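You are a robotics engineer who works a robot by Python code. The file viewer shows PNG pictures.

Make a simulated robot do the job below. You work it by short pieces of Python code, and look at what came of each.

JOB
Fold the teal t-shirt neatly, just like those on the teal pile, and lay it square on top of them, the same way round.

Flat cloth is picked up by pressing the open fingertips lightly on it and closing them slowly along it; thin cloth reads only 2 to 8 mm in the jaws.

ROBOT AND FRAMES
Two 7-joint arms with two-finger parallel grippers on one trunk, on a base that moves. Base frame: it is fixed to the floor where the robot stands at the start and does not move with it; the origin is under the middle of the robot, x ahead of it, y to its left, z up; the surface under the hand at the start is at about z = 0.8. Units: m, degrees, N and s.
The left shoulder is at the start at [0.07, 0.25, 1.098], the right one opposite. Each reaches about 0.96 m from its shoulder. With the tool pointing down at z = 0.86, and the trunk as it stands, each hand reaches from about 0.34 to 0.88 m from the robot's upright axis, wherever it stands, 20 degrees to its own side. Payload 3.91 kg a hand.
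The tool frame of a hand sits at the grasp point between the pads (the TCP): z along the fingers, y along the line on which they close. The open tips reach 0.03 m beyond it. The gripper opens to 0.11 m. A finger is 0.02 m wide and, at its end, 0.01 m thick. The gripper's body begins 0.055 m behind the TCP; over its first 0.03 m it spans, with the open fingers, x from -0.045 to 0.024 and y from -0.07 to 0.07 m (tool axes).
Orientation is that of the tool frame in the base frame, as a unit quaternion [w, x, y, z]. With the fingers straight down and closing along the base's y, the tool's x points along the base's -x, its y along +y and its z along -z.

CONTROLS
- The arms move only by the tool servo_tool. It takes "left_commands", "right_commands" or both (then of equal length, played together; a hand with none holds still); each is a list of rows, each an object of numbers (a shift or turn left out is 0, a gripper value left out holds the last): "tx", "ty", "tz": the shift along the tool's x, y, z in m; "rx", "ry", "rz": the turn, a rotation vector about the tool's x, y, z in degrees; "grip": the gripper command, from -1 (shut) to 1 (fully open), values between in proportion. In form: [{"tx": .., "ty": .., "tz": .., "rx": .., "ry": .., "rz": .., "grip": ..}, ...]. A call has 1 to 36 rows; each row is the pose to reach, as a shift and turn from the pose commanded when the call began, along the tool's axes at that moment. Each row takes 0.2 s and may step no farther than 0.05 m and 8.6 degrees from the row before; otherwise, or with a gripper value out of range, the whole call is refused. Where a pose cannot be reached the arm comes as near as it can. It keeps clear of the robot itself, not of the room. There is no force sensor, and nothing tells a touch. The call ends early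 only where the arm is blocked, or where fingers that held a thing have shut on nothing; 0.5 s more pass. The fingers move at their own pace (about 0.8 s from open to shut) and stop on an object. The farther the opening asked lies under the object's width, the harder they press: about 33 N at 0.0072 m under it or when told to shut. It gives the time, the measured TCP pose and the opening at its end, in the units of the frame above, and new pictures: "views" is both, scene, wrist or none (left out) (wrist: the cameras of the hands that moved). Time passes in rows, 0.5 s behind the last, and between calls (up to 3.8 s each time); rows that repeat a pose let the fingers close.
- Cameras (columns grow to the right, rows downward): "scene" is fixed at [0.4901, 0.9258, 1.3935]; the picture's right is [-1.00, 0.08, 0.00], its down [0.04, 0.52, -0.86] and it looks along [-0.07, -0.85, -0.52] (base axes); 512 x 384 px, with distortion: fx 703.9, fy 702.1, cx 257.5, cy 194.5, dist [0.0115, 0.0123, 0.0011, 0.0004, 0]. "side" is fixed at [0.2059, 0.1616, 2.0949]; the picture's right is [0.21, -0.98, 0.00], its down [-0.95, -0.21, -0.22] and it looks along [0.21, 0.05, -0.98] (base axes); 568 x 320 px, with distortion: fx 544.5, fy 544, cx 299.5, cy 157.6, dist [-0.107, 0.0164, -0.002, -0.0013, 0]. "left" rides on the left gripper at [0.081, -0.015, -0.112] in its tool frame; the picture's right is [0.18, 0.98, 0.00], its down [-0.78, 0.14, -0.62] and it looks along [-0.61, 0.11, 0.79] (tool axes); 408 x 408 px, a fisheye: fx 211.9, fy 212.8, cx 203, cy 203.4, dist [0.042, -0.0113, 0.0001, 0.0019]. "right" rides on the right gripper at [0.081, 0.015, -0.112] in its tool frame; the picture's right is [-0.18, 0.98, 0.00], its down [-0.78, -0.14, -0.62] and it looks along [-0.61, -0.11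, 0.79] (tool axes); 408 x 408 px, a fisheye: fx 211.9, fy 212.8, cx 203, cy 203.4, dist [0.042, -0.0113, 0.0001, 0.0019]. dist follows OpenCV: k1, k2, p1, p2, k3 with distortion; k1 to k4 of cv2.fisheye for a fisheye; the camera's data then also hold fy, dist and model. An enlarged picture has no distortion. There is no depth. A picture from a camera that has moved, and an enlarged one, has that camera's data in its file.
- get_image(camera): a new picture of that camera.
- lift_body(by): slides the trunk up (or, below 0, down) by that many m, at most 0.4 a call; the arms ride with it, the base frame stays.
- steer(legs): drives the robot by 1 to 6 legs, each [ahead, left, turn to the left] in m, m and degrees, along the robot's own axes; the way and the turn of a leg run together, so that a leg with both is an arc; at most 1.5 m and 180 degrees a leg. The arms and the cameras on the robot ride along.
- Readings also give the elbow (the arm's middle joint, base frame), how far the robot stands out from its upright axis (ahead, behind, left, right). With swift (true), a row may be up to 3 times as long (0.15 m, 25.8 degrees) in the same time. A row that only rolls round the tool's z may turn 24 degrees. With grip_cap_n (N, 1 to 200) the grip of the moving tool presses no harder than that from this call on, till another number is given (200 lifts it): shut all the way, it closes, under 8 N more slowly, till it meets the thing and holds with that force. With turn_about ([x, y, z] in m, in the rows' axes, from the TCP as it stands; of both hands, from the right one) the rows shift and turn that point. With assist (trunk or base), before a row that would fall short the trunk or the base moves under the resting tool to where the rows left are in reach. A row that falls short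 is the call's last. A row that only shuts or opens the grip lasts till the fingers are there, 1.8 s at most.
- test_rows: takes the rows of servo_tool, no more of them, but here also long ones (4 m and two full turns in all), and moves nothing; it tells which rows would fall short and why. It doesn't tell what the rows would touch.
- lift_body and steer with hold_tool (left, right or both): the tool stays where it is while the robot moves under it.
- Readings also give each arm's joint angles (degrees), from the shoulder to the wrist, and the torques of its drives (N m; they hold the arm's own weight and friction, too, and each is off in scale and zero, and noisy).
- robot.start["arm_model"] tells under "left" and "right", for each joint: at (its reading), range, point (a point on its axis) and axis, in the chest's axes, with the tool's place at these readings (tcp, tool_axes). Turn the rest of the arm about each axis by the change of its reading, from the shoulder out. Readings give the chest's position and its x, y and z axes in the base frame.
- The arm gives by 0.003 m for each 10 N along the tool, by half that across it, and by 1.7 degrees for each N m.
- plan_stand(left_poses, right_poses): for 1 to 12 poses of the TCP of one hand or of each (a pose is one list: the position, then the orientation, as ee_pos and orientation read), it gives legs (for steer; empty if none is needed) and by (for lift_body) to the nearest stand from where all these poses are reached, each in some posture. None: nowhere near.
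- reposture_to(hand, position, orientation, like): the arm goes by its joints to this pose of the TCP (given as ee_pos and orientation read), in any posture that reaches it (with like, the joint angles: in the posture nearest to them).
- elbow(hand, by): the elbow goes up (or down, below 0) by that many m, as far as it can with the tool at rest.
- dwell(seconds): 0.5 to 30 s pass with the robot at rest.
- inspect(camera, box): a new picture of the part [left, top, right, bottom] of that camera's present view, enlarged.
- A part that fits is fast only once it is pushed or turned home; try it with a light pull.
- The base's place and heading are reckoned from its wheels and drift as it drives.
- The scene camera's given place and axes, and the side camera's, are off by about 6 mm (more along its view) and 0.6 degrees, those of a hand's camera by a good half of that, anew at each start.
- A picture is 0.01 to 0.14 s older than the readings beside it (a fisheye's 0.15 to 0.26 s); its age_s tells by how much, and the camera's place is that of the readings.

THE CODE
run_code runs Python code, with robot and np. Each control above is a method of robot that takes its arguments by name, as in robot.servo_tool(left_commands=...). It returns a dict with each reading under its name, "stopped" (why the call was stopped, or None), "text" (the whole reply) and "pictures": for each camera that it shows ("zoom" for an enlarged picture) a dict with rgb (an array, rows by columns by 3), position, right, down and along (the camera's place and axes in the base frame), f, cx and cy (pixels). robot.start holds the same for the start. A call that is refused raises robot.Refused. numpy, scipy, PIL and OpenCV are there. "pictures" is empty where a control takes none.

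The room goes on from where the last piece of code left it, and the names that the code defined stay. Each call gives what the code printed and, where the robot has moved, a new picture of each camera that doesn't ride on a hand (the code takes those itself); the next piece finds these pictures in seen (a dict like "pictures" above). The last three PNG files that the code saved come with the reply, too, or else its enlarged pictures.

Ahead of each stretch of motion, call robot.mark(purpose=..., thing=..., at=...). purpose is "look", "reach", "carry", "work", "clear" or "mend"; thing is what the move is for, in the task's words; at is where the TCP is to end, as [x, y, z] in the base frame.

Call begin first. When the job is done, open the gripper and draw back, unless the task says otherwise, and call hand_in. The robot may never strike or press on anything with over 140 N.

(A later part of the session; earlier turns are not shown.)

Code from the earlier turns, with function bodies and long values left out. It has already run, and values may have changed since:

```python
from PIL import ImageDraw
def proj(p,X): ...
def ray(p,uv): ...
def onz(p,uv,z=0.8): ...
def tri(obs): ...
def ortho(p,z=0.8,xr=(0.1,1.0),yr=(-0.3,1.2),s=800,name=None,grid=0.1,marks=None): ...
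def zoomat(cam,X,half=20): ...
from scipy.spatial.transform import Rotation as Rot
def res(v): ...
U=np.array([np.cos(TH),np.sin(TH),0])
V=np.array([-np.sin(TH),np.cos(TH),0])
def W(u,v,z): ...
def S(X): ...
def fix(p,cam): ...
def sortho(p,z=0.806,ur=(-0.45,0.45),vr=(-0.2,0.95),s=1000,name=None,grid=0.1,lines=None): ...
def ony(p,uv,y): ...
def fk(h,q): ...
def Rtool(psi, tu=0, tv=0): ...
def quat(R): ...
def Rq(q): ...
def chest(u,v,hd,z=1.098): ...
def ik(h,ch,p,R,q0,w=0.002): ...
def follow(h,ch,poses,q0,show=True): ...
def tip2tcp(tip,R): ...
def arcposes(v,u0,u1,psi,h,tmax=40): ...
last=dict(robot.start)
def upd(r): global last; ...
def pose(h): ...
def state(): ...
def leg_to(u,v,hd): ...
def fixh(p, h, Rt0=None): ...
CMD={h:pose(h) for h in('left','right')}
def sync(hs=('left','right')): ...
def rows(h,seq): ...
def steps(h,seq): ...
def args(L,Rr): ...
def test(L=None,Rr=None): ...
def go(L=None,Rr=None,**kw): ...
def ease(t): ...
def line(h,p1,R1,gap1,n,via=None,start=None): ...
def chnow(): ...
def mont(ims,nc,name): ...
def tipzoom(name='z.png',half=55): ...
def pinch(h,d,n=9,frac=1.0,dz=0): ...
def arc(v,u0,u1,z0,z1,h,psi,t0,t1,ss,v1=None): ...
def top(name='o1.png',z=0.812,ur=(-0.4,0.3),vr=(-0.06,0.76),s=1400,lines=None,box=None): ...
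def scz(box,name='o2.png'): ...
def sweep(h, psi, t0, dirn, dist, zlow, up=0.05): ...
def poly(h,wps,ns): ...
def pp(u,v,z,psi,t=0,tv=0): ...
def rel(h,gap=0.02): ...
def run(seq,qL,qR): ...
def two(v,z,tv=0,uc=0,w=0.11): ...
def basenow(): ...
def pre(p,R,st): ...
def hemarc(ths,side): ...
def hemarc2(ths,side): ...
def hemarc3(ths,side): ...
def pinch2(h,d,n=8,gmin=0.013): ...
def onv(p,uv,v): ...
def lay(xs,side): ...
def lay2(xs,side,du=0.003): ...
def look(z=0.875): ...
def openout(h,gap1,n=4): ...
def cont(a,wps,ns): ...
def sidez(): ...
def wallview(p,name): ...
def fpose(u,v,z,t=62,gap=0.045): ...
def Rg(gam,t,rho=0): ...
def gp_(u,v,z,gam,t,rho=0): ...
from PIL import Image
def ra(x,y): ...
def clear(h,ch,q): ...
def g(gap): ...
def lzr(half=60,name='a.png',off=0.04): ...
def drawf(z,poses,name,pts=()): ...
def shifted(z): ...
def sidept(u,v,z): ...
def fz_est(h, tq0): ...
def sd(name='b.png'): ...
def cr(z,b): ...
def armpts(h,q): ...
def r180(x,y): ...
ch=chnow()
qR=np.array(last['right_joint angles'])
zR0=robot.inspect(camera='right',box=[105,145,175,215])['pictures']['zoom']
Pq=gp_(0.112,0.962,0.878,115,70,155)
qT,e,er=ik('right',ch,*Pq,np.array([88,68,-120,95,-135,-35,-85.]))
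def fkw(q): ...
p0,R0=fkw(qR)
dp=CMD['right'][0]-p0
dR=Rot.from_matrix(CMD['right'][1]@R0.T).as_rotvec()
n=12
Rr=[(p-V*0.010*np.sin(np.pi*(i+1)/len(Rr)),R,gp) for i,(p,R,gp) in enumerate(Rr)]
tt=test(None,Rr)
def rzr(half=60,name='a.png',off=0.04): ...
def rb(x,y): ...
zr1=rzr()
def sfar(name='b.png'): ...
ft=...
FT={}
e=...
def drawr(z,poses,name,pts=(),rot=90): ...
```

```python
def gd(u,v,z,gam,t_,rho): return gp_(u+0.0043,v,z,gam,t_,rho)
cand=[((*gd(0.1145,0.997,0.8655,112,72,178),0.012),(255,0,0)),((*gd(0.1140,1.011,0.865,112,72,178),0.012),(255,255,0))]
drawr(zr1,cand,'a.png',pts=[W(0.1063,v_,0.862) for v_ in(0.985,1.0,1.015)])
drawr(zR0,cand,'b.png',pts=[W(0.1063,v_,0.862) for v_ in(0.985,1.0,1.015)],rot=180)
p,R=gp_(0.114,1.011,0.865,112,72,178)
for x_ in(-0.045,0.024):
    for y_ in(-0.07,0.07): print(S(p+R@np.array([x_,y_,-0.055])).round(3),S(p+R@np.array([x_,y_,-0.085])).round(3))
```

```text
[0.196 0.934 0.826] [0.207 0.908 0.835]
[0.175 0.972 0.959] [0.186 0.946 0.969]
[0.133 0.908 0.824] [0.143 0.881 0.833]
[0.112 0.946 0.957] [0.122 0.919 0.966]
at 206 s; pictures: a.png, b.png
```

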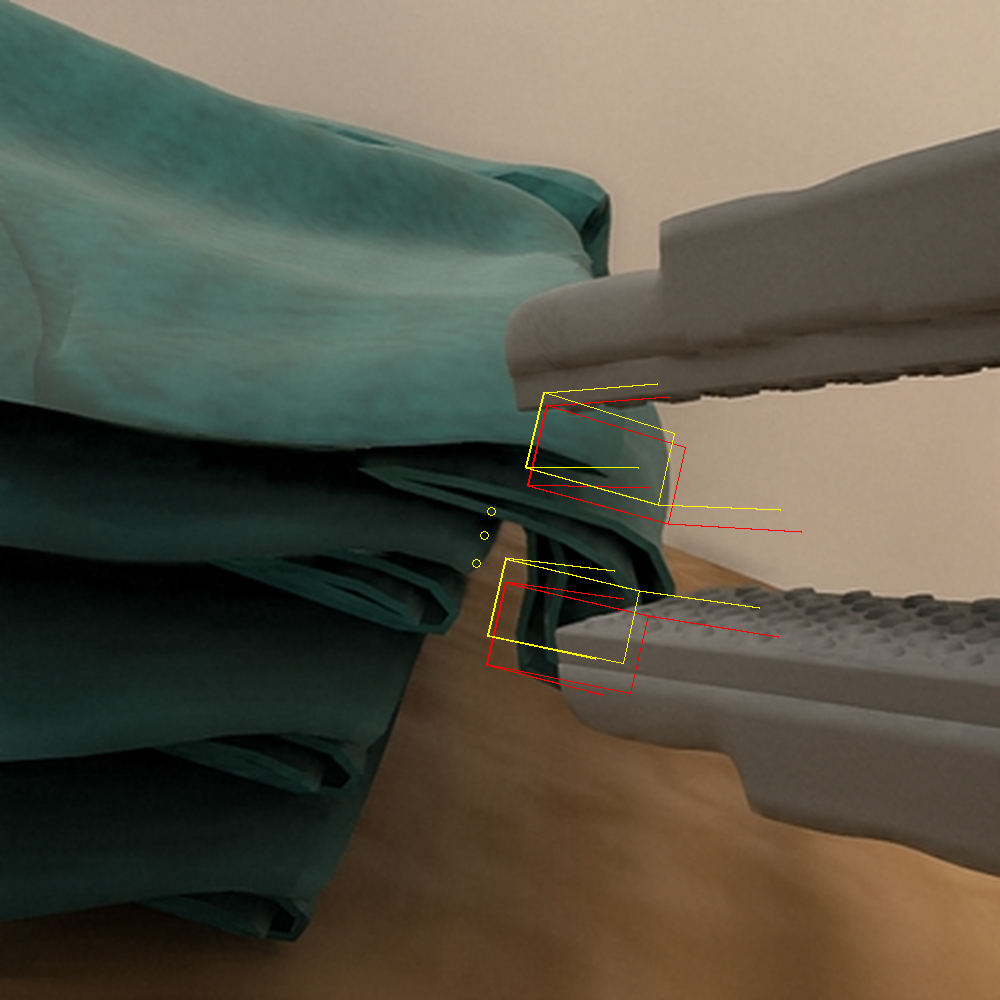

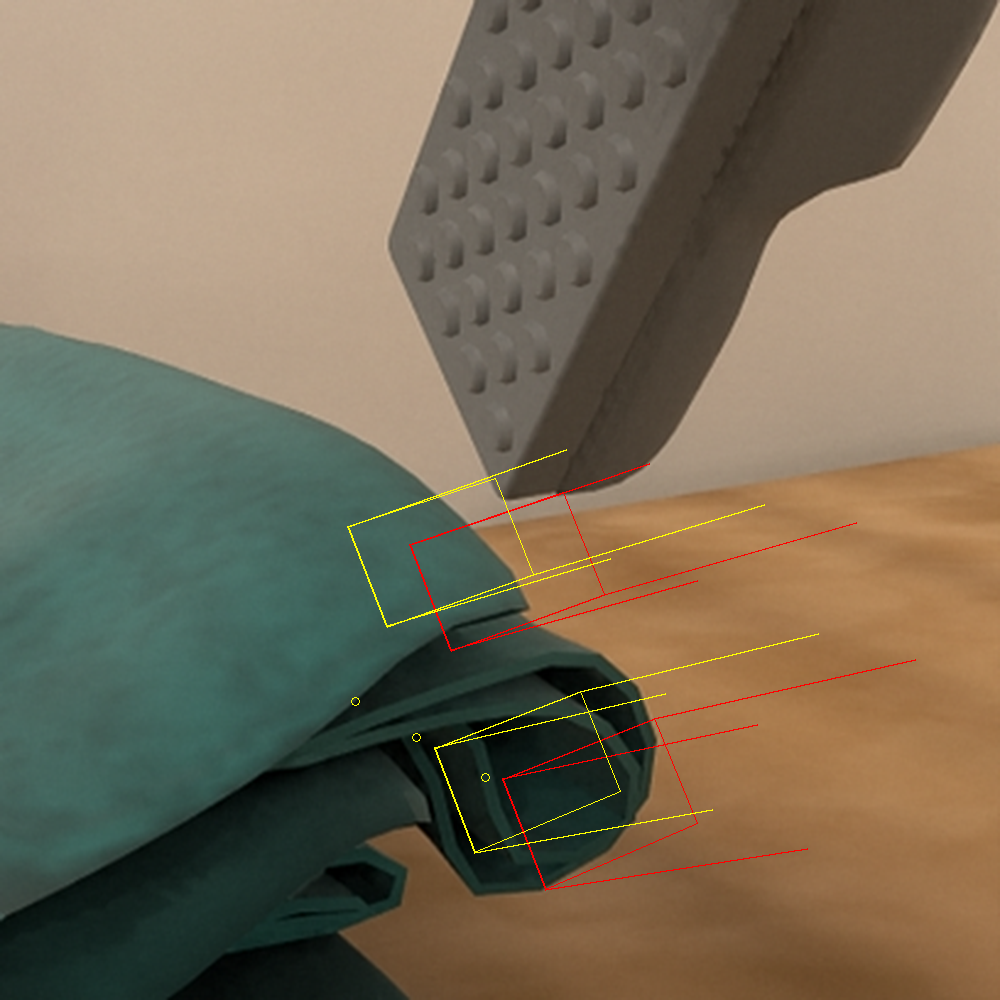

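```python
P1=gp_(0.1150,0.988,0.8665,112,72,178)
Rr=line('right',*P1,0.012,5)
tt=test(None,Rr)
if 'short' not in tt['text']:
    robot.mark(purpose='mend',thing='teal t-shirt, hem corner of the far side flap',at=[float(x) for x in P1[0]])
    r=go(None,Rr); print(r['stopped']); state()
zr2=rzr(half=45); zf2=sfar()
```

```text
steps None (np.float64(0.007), np.float64(6.0))
every row is in reach
None
left tcp [-0.2152  0.9122  0.9466] tip [-0.1994  0.931   0.9294] gap 0.0302 q [14.3, -8.0, -63.7, 122.4, -37.3, -100.6, 131.8] tq [11.22, -6.4, 2.72, 8.92, -0.52, 0.71, 0.23]
right tcp [0.1258 0.9632 0.8749] tip [0.1152 0.9896 0.8655] gap 0.0136 q [94.5, 58.1, -138.1, 84.1, -141.6, -38.9, -50.5] tq [17.48, -0.22, 8.05, -0.56, 0.14, -1.38, -0.09]
base [-0.539  0.627  0.   ] 55.2 chest z 1.1873 t 207.6
at 208 s; pictures: scene, side, a.png, b.png
```

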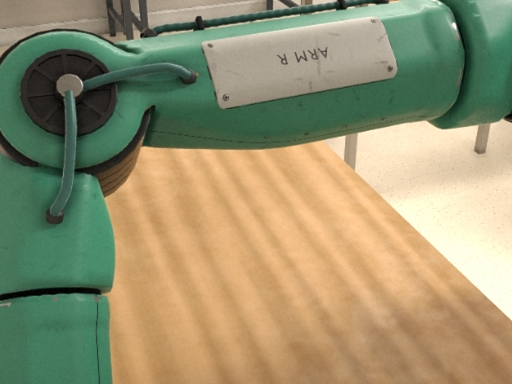

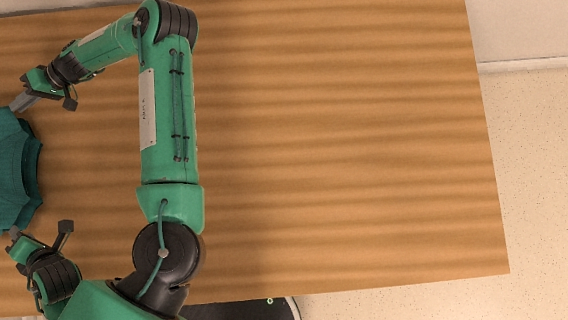

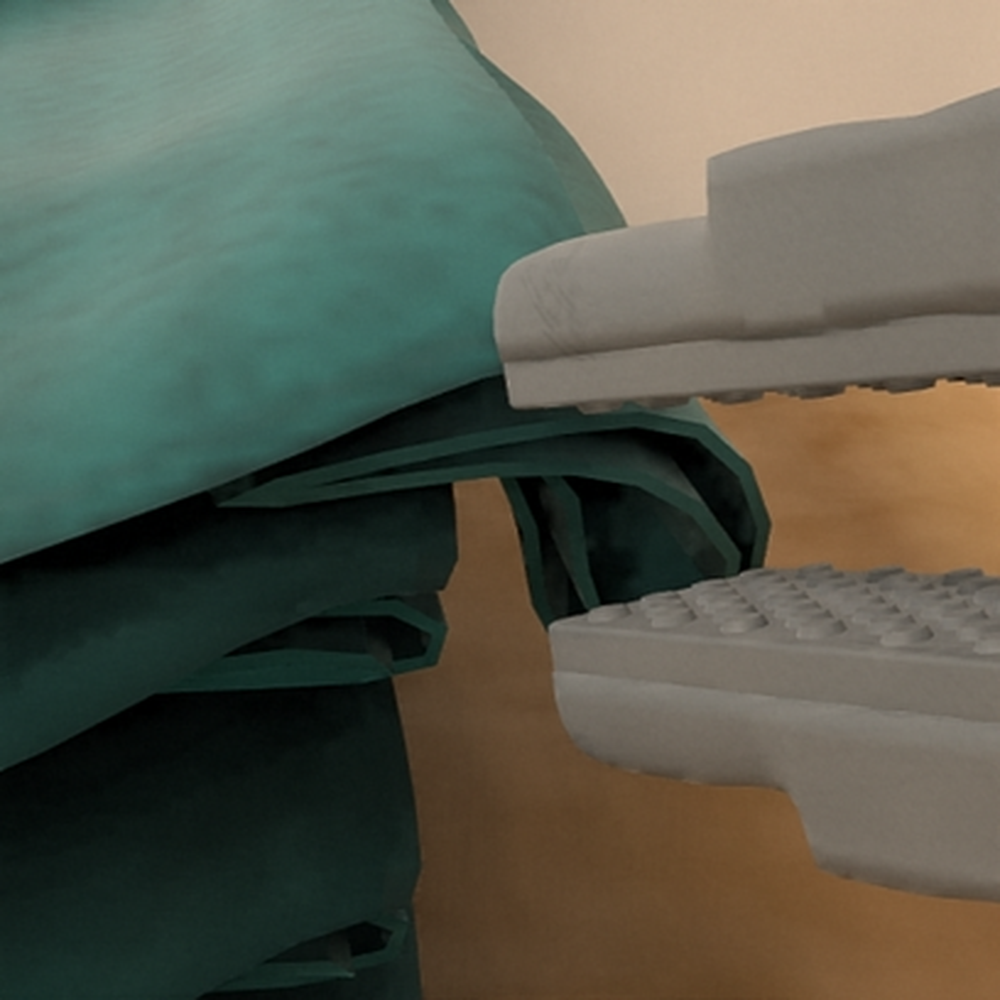

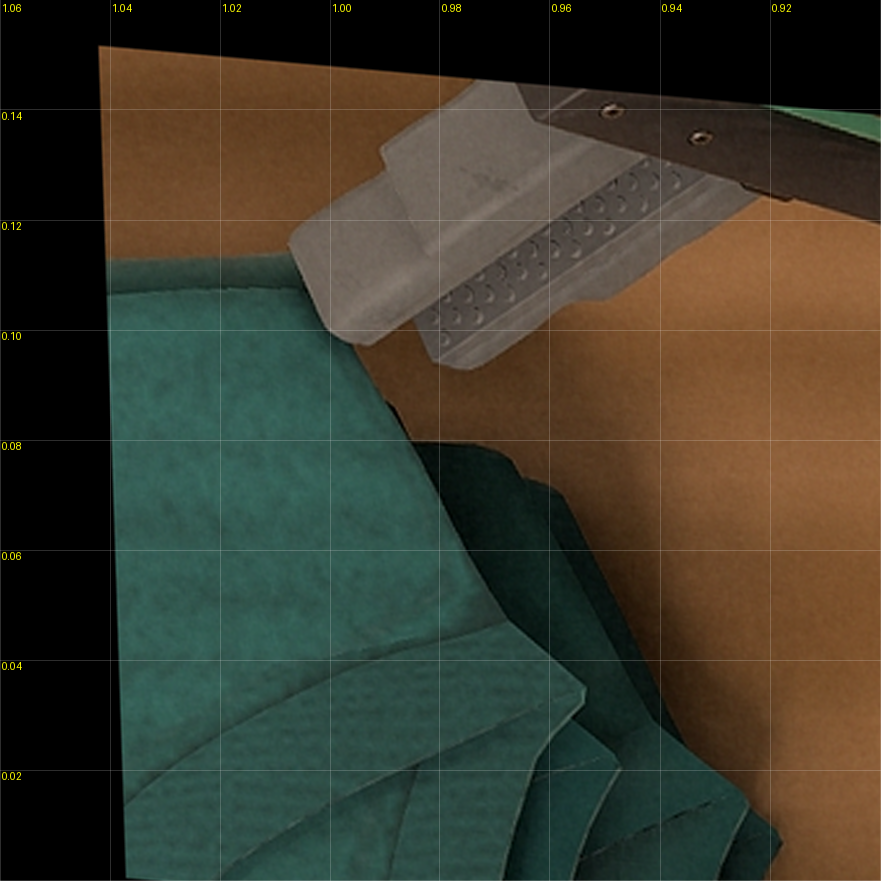

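```python
P2=gp_(0.1120,1.0075,0.8660,112,72,178)
Rr=line('right',*P2,0.012,4)
robot.mark(purpose='mend',thing='teal t-shirt, hem corner of the far side flap',at=[float(x) for x in P2[0]])
r=go(None,Rr); print(r['stopped']); state()
zr3=rzr(half=45); zf3=sfar()
```

```text
None
left tcp [-0.2153  0.9121  0.9465] tip [-0.1995  0.9309  0.9293] gap 0.0302 q [14.3, -8.0, -63.7, 122.4, -37.3, -100.5, 131.8] tq [11.79, -7.02, 2.8, 8.71, -0.56, 0.67, 0.27]
right tcp [0.1234 0.982  0.8755] tip [0.1128 1.0084 0.8662] gap 0.0104 q [93.6, 55.9, -136.9, 82.6, -140.5, -38.4, -50.3] tq [17.4, -0.96, 7.97, -0.7, 0.01, -1.48, -0.1]
base [-0.539  0.627  0.   ] 55.2 chest z 1.1874 t 208.9
at 209 s; pictures: scene, side, a.png, b.png
```

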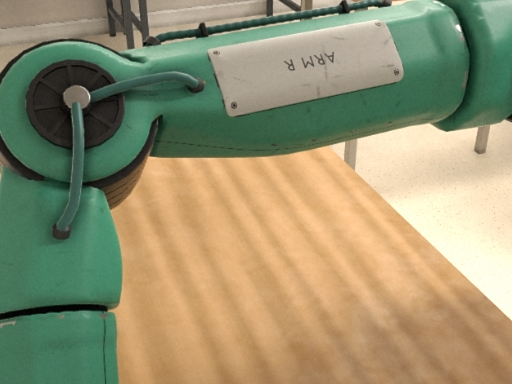

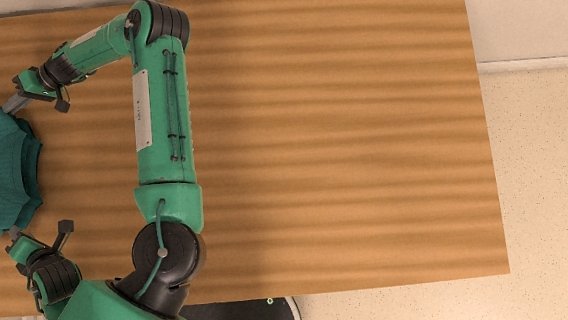

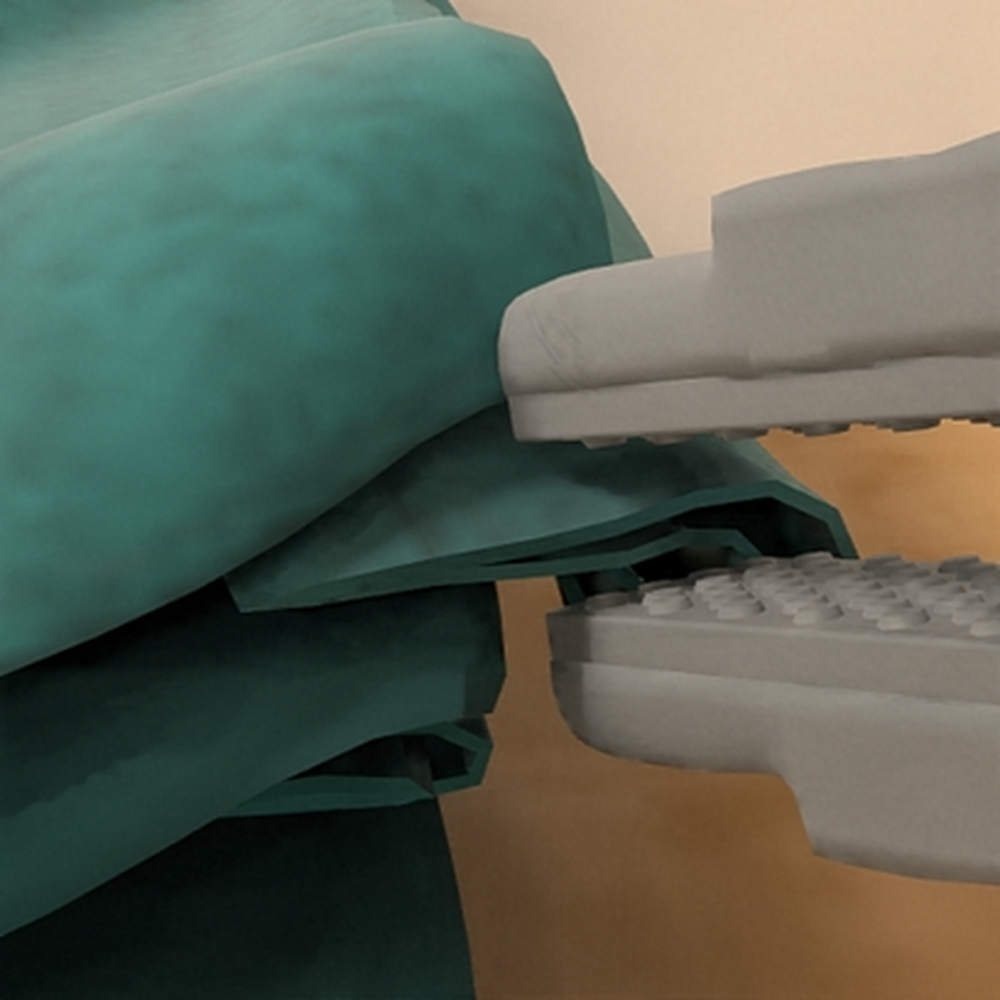

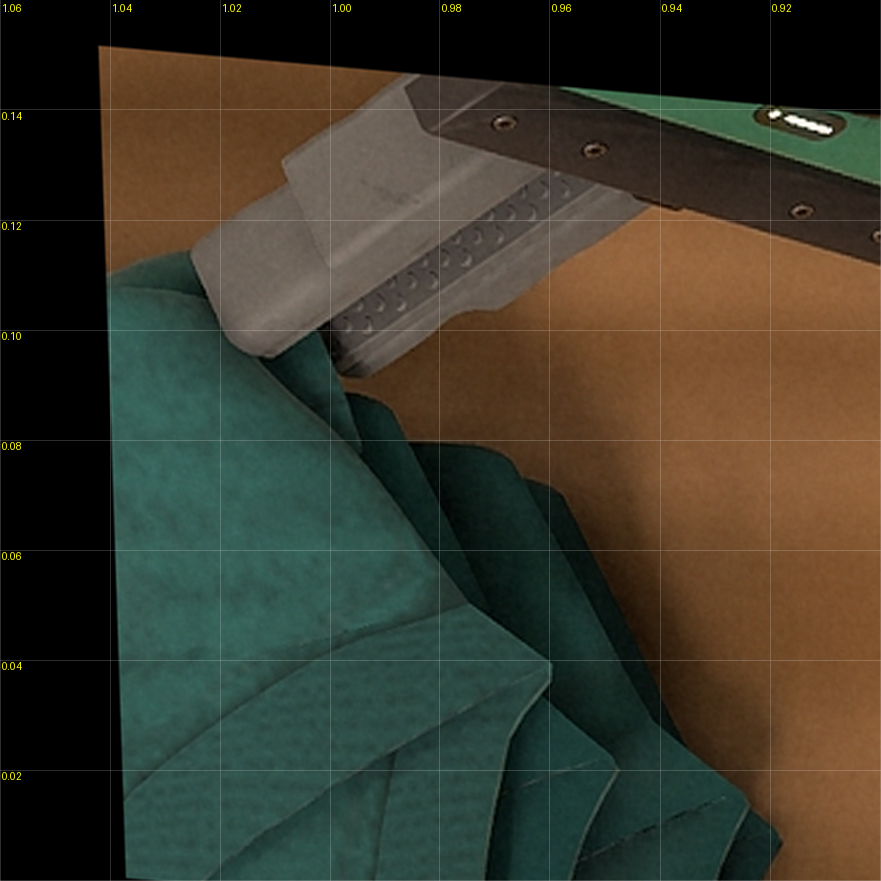

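```python
P3=gp_(0.1115,1.0125,0.8665,112,72,178); P4=gp_(0.1110,1.0135,0.8680,112,72,178)
Rr=poly('right',[(*P3,0.012),(*P4,0.0)],[2,1]); Rr+=[Rr[-1]]
robot.mark(purpose='mend',thing='teal t-shirt, hem corner of the far side flap',at=[float(x) for x in P4[0]])
r=go(None,Rr); print(r['stopped']); state()
zr4=rzr(half=55); zf4=sfar()
```

```text
None
left tcp [-0.2153  0.9121  0.9464] tip [-0.1995  0.9309  0.9292] gap 0.0302 q [14.3, -8.0, -63.7, 122.4, -37.3, -100.5, 131.8] tq [12.34, -7.5, 2.83, 8.94, -0.52, 0.67, 0.21]
right tcp [0.1221 0.9881 0.8763] tip [0.1114 1.0145 0.867 ] gap 0.0026 q [93.5, 55.3, -136.6, 82.3, -140.2, -38.1, -50.0] tq [19.35, -2.71, 7.92, -0.11, 0.22, -1.51, 0.07]
base [-0.539  0.627  0.   ] 55.2 chest z 1.1873 t 209.9
at 210 s; pictures: scene, side, a.png, b.png
```

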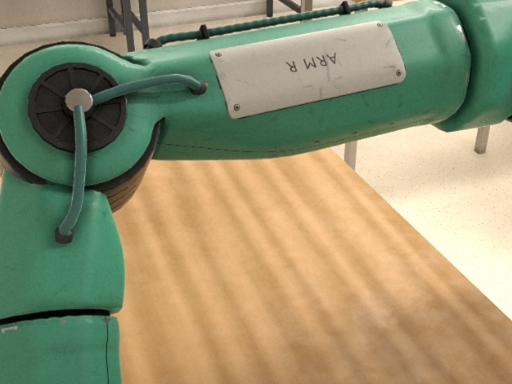

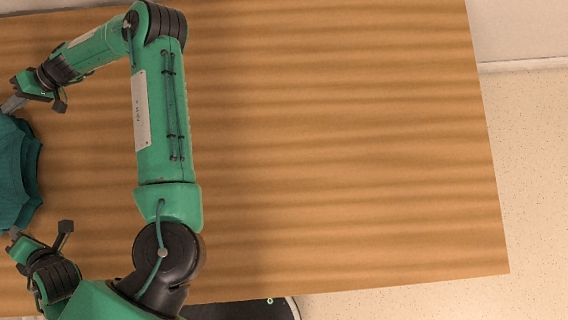

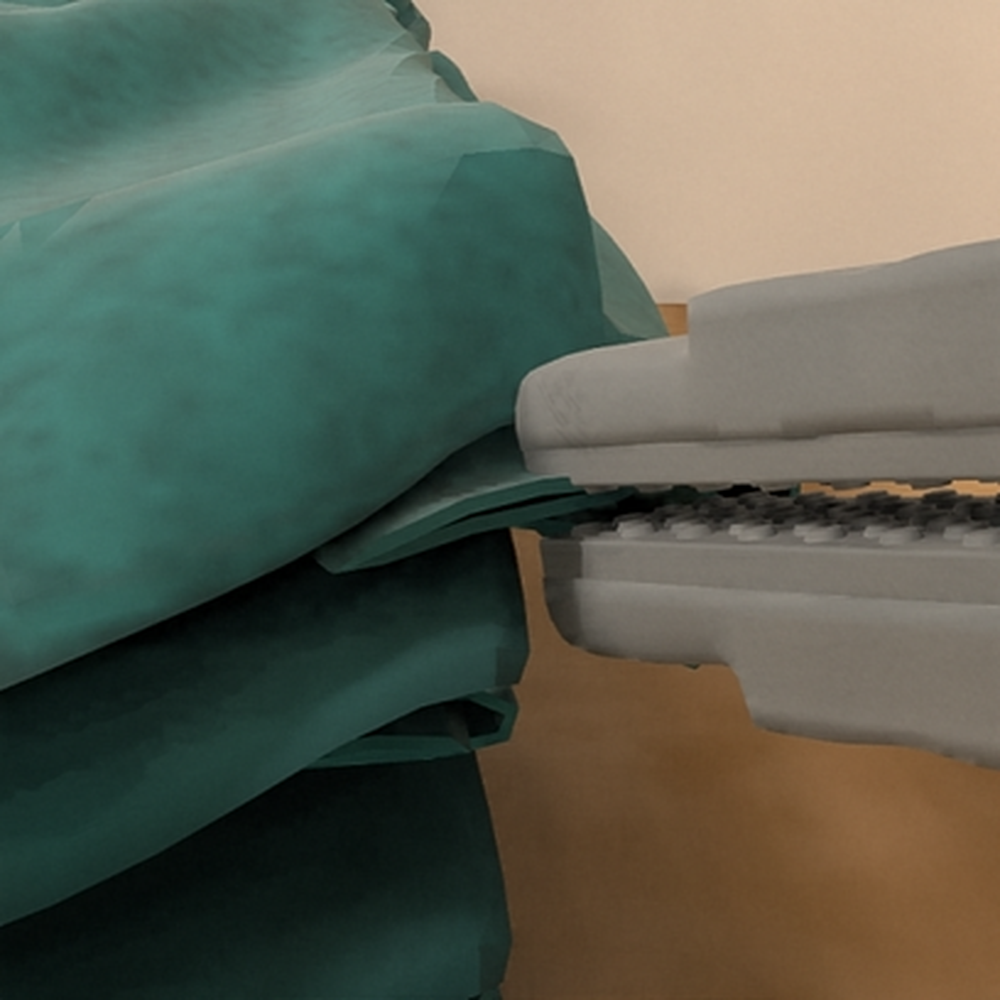

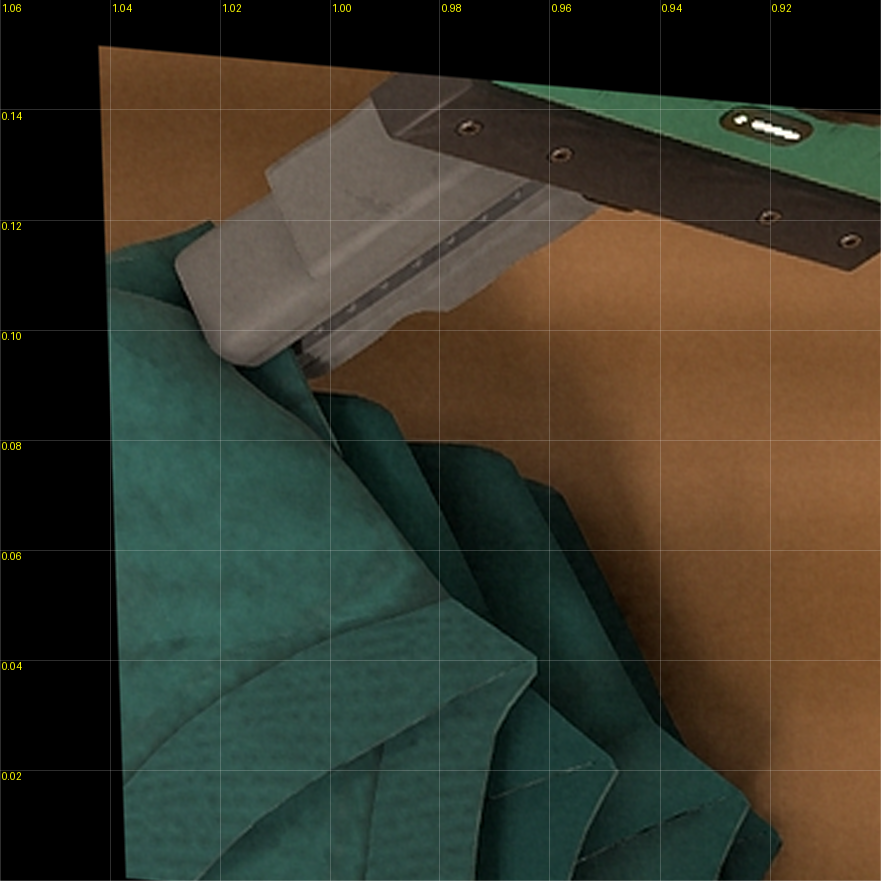

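```python
A1=gp_(0.1150,1.011,0.8565,112,72,178); A2=gp_(0.1135,1.019,0.8575,112,72,178); A3=gp_(0.1115,1.018,0.872,112,72,178); A4=gp_(0.104,1.004,0.882,112,72,175)
Rr=poly('right',[(*A1,0.0),(*A2,0.0),(*A3,0.0),(*A4,0.0)],[2,2,2,2])
tt=test(None,Rr)
if 'short' not in tt['text']:
    robot.mark(purpose='mend',thing='teal t-shirt, far side flap tucked in',at=[float(x) for x in A4[0]])
    r=go(None,Rr); print(r['stopped']); state()
zr5=rzr(half=70); zf5=sfar()
```

```text
steps None (np.float64(0.009), np.float64(1.5))
every row is in reach
None
left tcp [-0.2154  0.9123  0.9466] tip [-0.1995  0.9311  0.9294] gap 0.0302 q [14.3, -8.0, -63.7, 122.4, -37.3, -100.5, 131.8] tq [11.47, -5.61, 3.32, 9.36, -0.51, 0.64, 0.21]
right tcp [0.1143 0.9794 0.8905] tip [0.1036 1.0059 0.8814] gap 0.0026 q [95.3, 57.8, -136.3, 86.0, -141.9, -36.3, -52.4] tq [17.28, -1.58, 7.43, -0.85, 0.16, -1.51, 0.02]
base [-0.539  0.627  0.   ] 55.2 chest z 1.1873 t 212.0
at 212 s; pictures: scene, side, a.png, b.png
```

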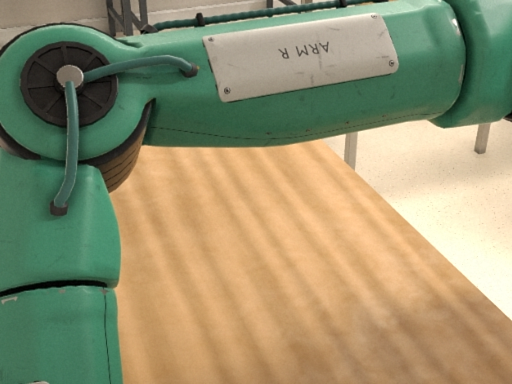

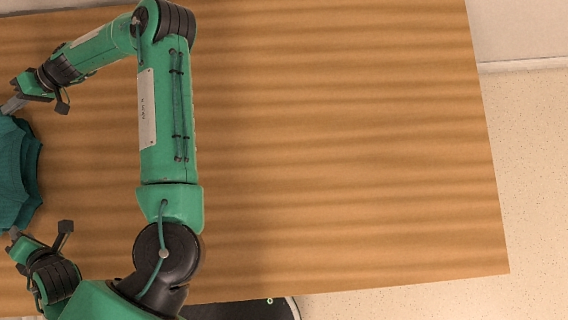

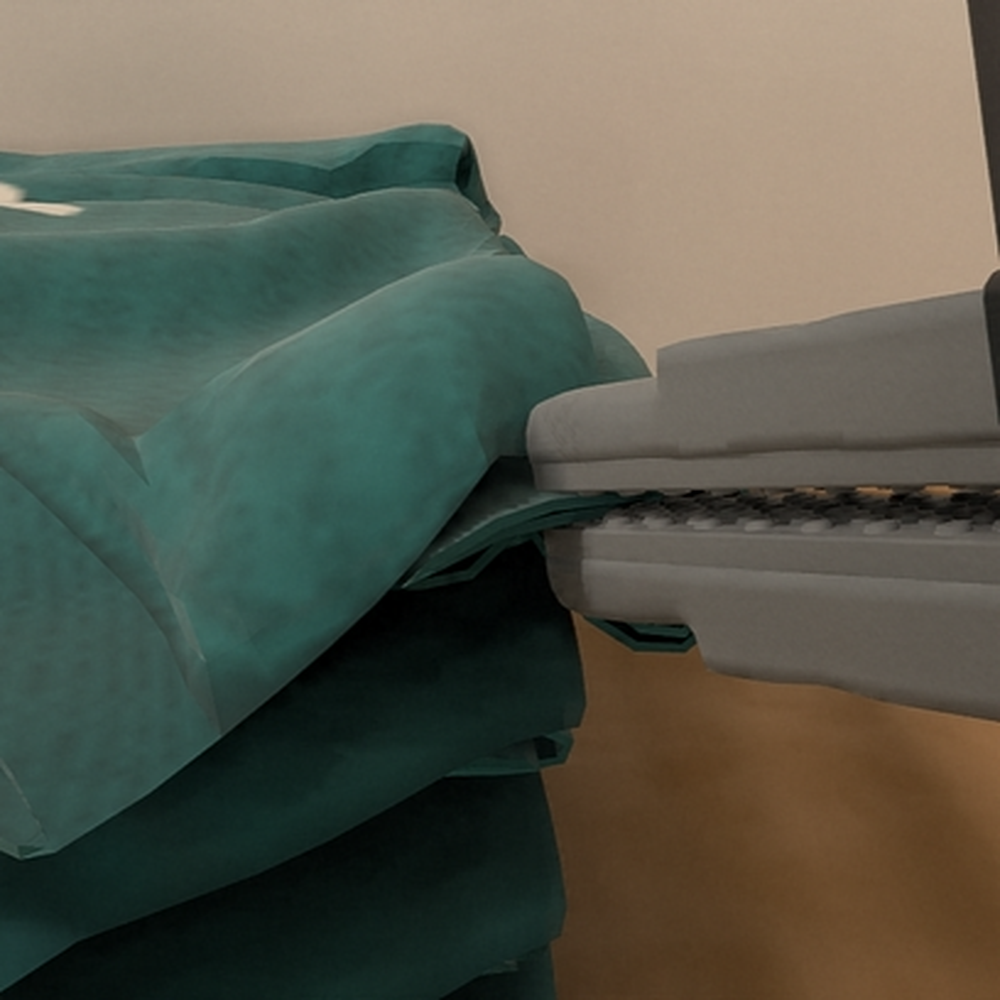

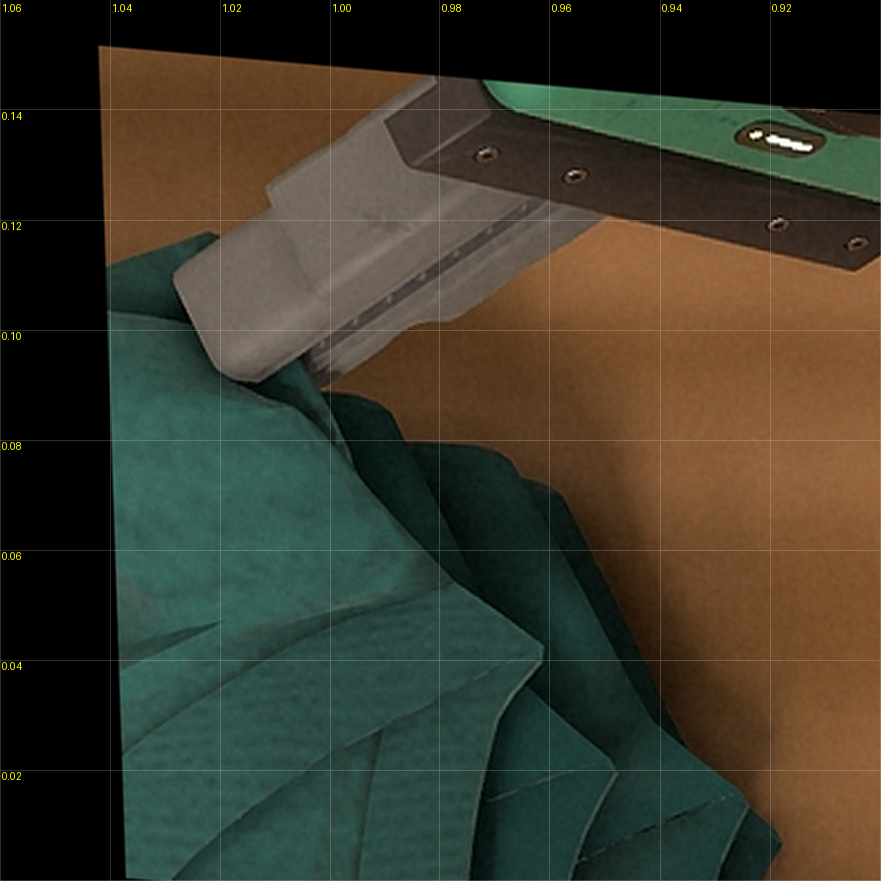

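```python
zL=robot.inspect(camera='left',box=[110,0,210,100])['pictures']['zoom']
Image.fromarray(zL['rgb']).resize((1000,1000),Image.LANCZOS).rotate(-90).save('a.png')
I=Image.fromarray(zr5['rgb']).resize((1000,1000),Image.LANCZOS).rotate(90); d=ImageDraw.Draw(I)
J=Image.fromarray(zL['rgb']).resize((1000,1000),Image.LANCZOS).rotate(-90); d2=ImageDraw.Draw(J)
for a,col in zip([(500,255),(400,290),(300,332),(497,458),(218,735)],['red','yellow','lime','cyan','magenta']):
    d.ellipse([a[0]-4,a[1]-4,a[0]+4,a[1]+4],fill=col); dr=ray(zr5,rb(*a))
    for v_ in(0.97,0.99,1.01,1.03,1.05,1.07):
        X=zr5['position']+dr*(v_-S(zr5['position'])[1])/(dr@V); X=X-0.0043*U
        q=proj(fixh(zL,'left'),X)/0.408; x_,y_=1000-q[1],q[0]; d2.ellipse([x_-3,y_-3,x_+3,y_+3],fill=col); d2.text((x_+4,y_-12),f'{v_:.2f}',fill=col)
        if col in('red','yellow'): print(col,S(X).round(3))
I.save('b.png'); J.save('a.png')
```

```text
red [0.086 0.97  0.915]
red [0.087 0.99  0.912]
red [0.089 1.01  0.909]
red [0.091 1.03  0.906]
red [0.093 1.05  0.904]
red [0.095 1.07  0.901]
yellow [0.077 0.97  0.911]
yellow [0.078 0.99  0.908]
yellow [0.078 1.01  0.904]
yellow [0.079 1.03  0.901]
yellow [0.079 1.05  0.897]
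yellow [0.08  1.07  0.894]
at 212 s; pictures: b.png, a.png
```

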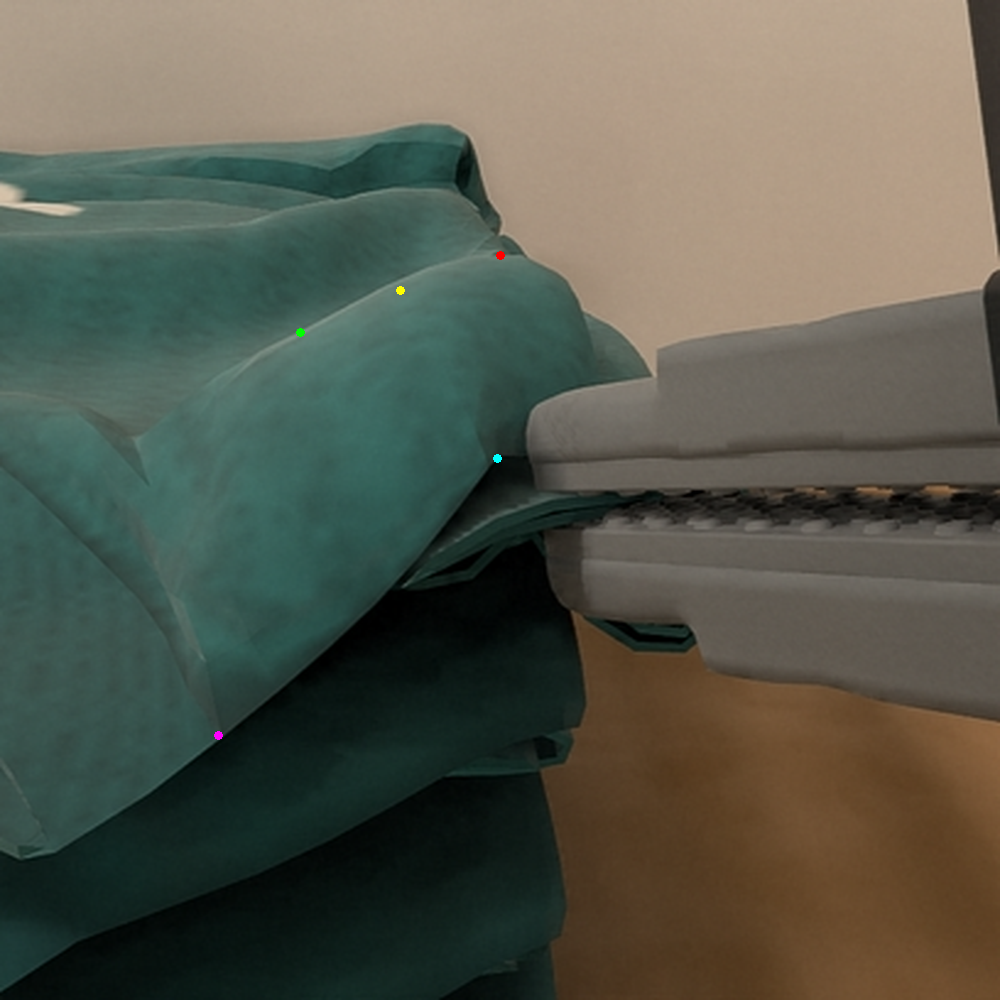

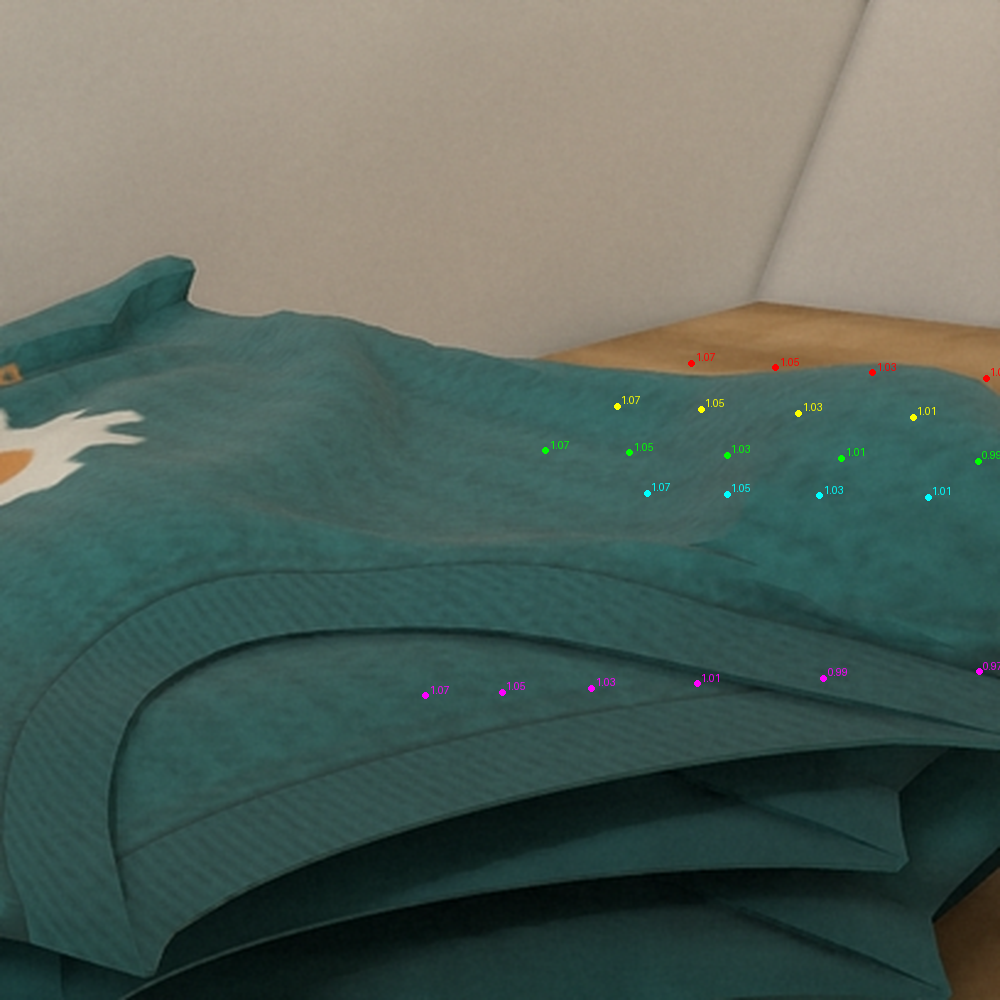

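```python
Hov=pp(0.060,1.029,0.925,0,35,-4); Pin=pp(0.075,1.028,0.886,0,35,-4); Lift=pp(0.088,1.034,0.935,0,35,-8)
L=line('left',*Hov,0.048,16,via=pp(-0.14,1.02,0.99,0,45,0)[0])
for p,R,gp in L[1::2]:
    cs_=[S(p+R@np.array([x_,y_,z_])) for x_ in(-0.045,0.024) for y_ in(-0.07,0.07) for z_ in(-0.055,-0.085)]
    print(S(p+0.03*R[:,2]).round(3),'cam',S(p+R@np.array([0.081,-0.015,-0.112])).round(3),'body min z',min(c_[2] for c_ in cs_).round(3))
o=follow('left',chnow(),[(p,R) for p,R,_ in L[3::4]],last['left_joint angles'])
L2=L+[(*Pin,0.048),(*Pin,0.0),(*Lift,0.0),(*Lift,0.0),(*Lift,0.0)]
R0_=(*CMD['right'],0.0)
R2=[R0_]*19+[(*gp_(0.07,0.998,0.881,112,72,175),0.0),(*gp_(0.036,0.996,0.881,112,72,175),0.0)]
tt=test(L2,R2)
def boxpts(p,R):
    return np.array([p+R@np.array([x_,y_,z_]) for x_ in np.linspace(-0.045,0.024,5) for y_ in np.linspace(-0.07,0.07,9) for z_ in(-0.055,-0.085,-0.12)])
for a,b in((Pin,CMD['right']),(Lift,CMD['right']),(Lift,R2[-2][:2]),(Lift,R2[-1][:2])):
    print(np.linalg.norm(boxpts(*a)[:,None]-boxpts(*b)[None],axis=2).min().round(3))
```

```text
[-0.188  0.946  0.94 ] cam [-0.212  0.807  1.024] body min z 0.928
[-0.168  0.967  0.952] cam [-0.216  0.826  1.022] body min z 0.936
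[-0.138  0.987  0.96 ] cam [-0.218  0.855  1.018] body min z 0.947
[-0.101  1.003  0.962] cam [-0.21   0.892  1.012] body min z 0.958
[-0.058  1.016  0.958] cam [-0.191  0.932  1.007] body min z 0.967
[-0.013  1.023  0.948] cam [-0.159  0.971  1.002] body min z 0.974
[0.029 1.027 0.936] cam [-0.121  1.002  0.998] body min z 0.976
[0.06  1.029 0.925] cam [-0.088  1.022  0.996] body min z 0.976
l [-0.19  0.95  0.97] [ 25.  -1. -60. 123. -17. -94. 112.] 0.0 0.0 elb [-0.58  0.96  0.83]
l [-0.12  1.    0.98] [ 41.   5. -57. 113.  13. -81.  82.] 0.0 0.0 elb [-0.56  1.06  0.89]
l [-0.03  1.02  0.97] [ 55.   1. -59.  90.  38. -72.  41.] 0.0 0.0 elb [-0.5   1.09  0.97]
l [0.04 1.03 0.95] [ 64. -10. -61.  64.  51. -69.   6.] 0.0 0.0 elb [-0.43  1.07  1.02]
steps (np.float64(0.051), np.float64(10.1)) (np.float64(0.035), np.float64(0.0))
every row is in reach
0.048
0.079
0.067
0.055
at 212 s; pictures: scene, side
```

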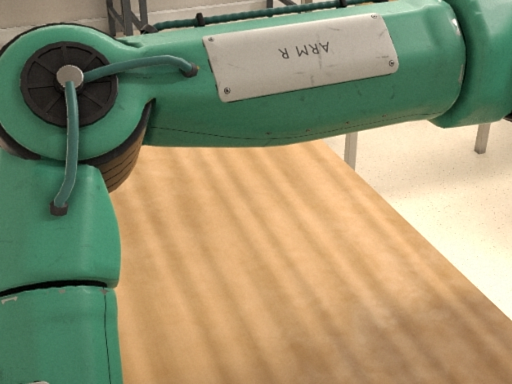

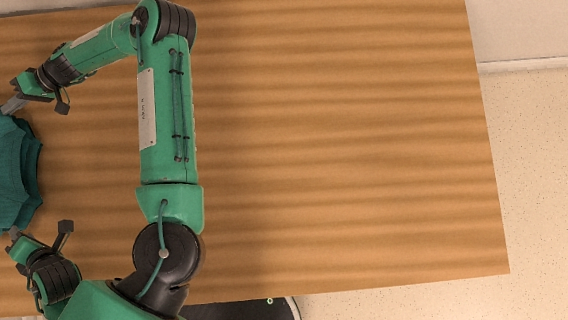

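```python
L=line('left',*Hov,0.048,20,via=pp(-0.14,1.02,0.99,0,45,0)[0])
tt=test(L,None)
if 'short' not in tt['text']:
    robot.mark(purpose='mend',thing='teal t-shirt, far shoulder',at=[float(x) for x in Hov[0]])
    r=go(L,None); print(r['stopped']); state()
zr6=rzr(half=90,name='b.png')
p,R=pose('left'); zl20=zoomat('left',p+0.04*R[:,2],half=80); Image.fromarray(zl20['rgb']).resize((1000,1000),Image.LANCZOS).rotate(180).save('a.png')
```

```text
steps (np.float64(0.019), np.float64(8.1)) None
every row is in reach
None
left tcp [0.0438 1.032  0.9489] tip [0.0611 1.0299 0.9245] gap 0.0464 q [67.2, -8.2, -67.3, 64.3, 56.1, -65.8, 9.3] tq [28.89, -0.59, 10.34, 6.4, 0.0, 0.45, 0.09]
right tcp [0.1145 0.9792 0.8901] tip [0.1038 1.0057 0.8807] gap 0.0026 q [95.4, 57.9, -136.4, 86.3, -142.1, -35.9, -52.7] tq [17.87, -1.72, 8.64, -0.31, 0.24, -1.51, -0.02]
base [-0.539  0.627  0.   ] 55.2 chest z 1.1885 t 216.6
at 217 s; pictures: scene, side, b.png, a.png
```

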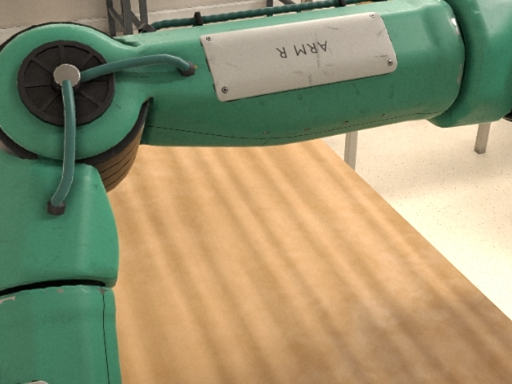

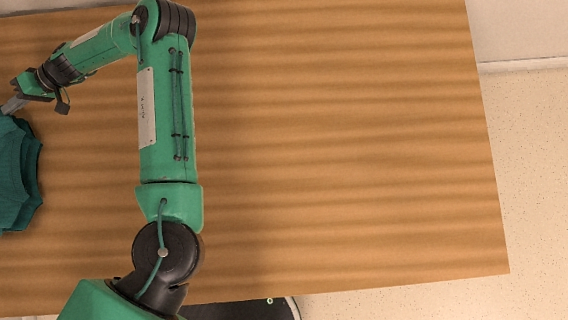

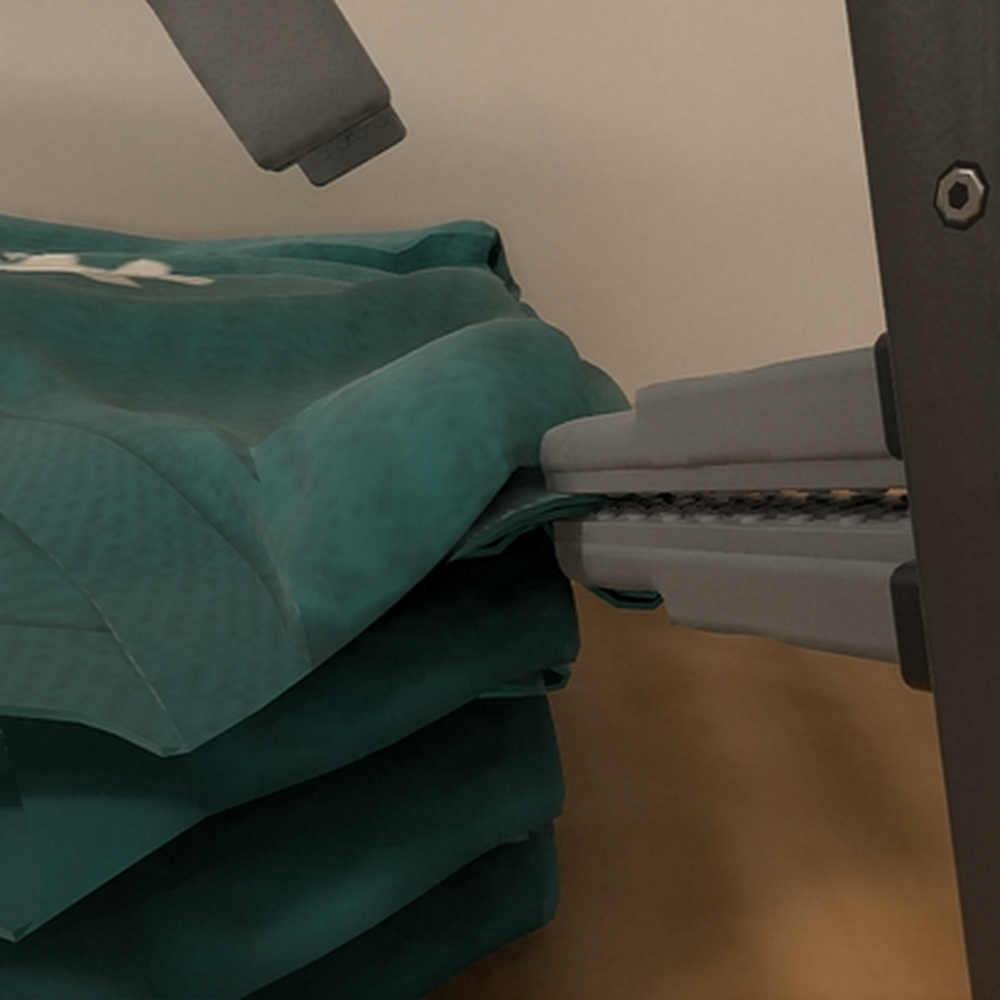

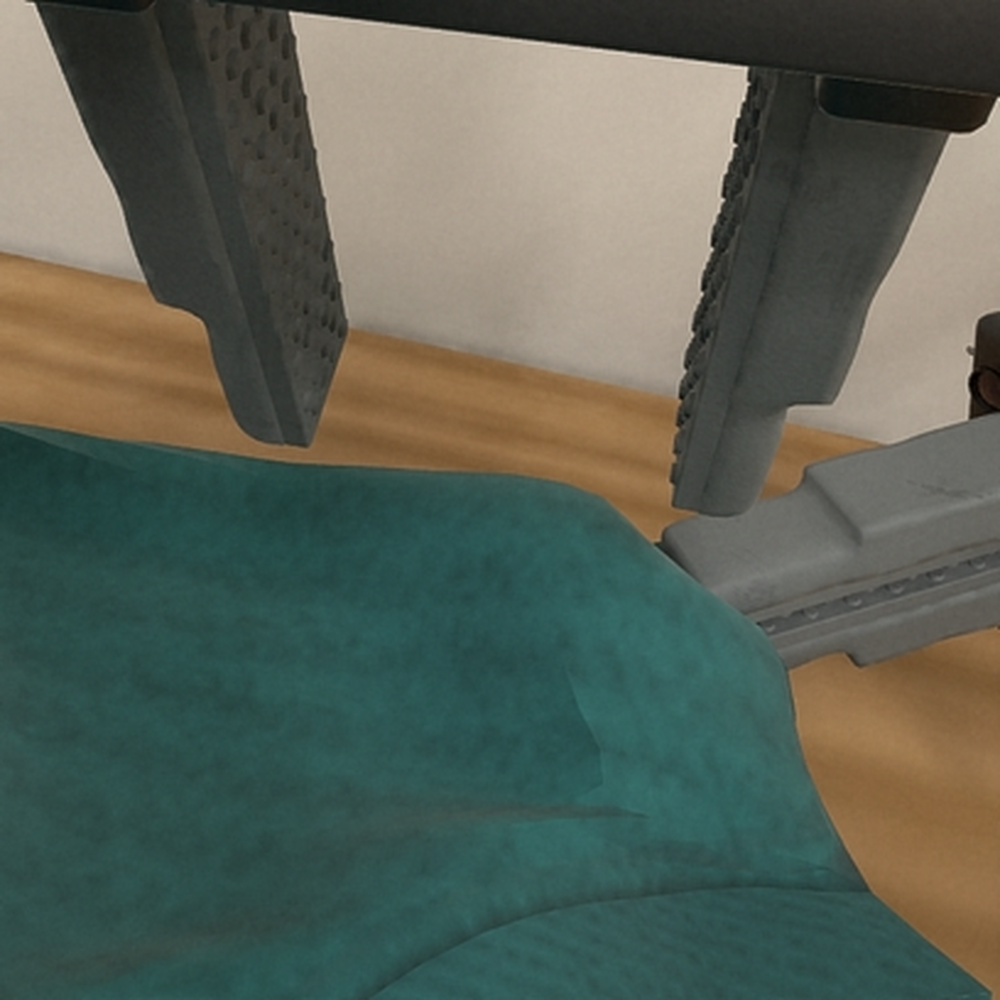

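```python
Pin=pp(0.077,1.026,0.886,0,35,-4)
drawr(zr6,[((*pose('left'),0.0464),(255,0,0)),((*Pin,0.048),(255,255,0))],'b.png')
drawr(zl20,[((*pose('right'),0.0026),(0,0,255)),((*pose('left'),0.0464),(255,0,0)),((*Pin,0.048),(255,255,0))],'a.png',rot=180)
```

```text
at 217 s; pictures: b.png, a.png
```

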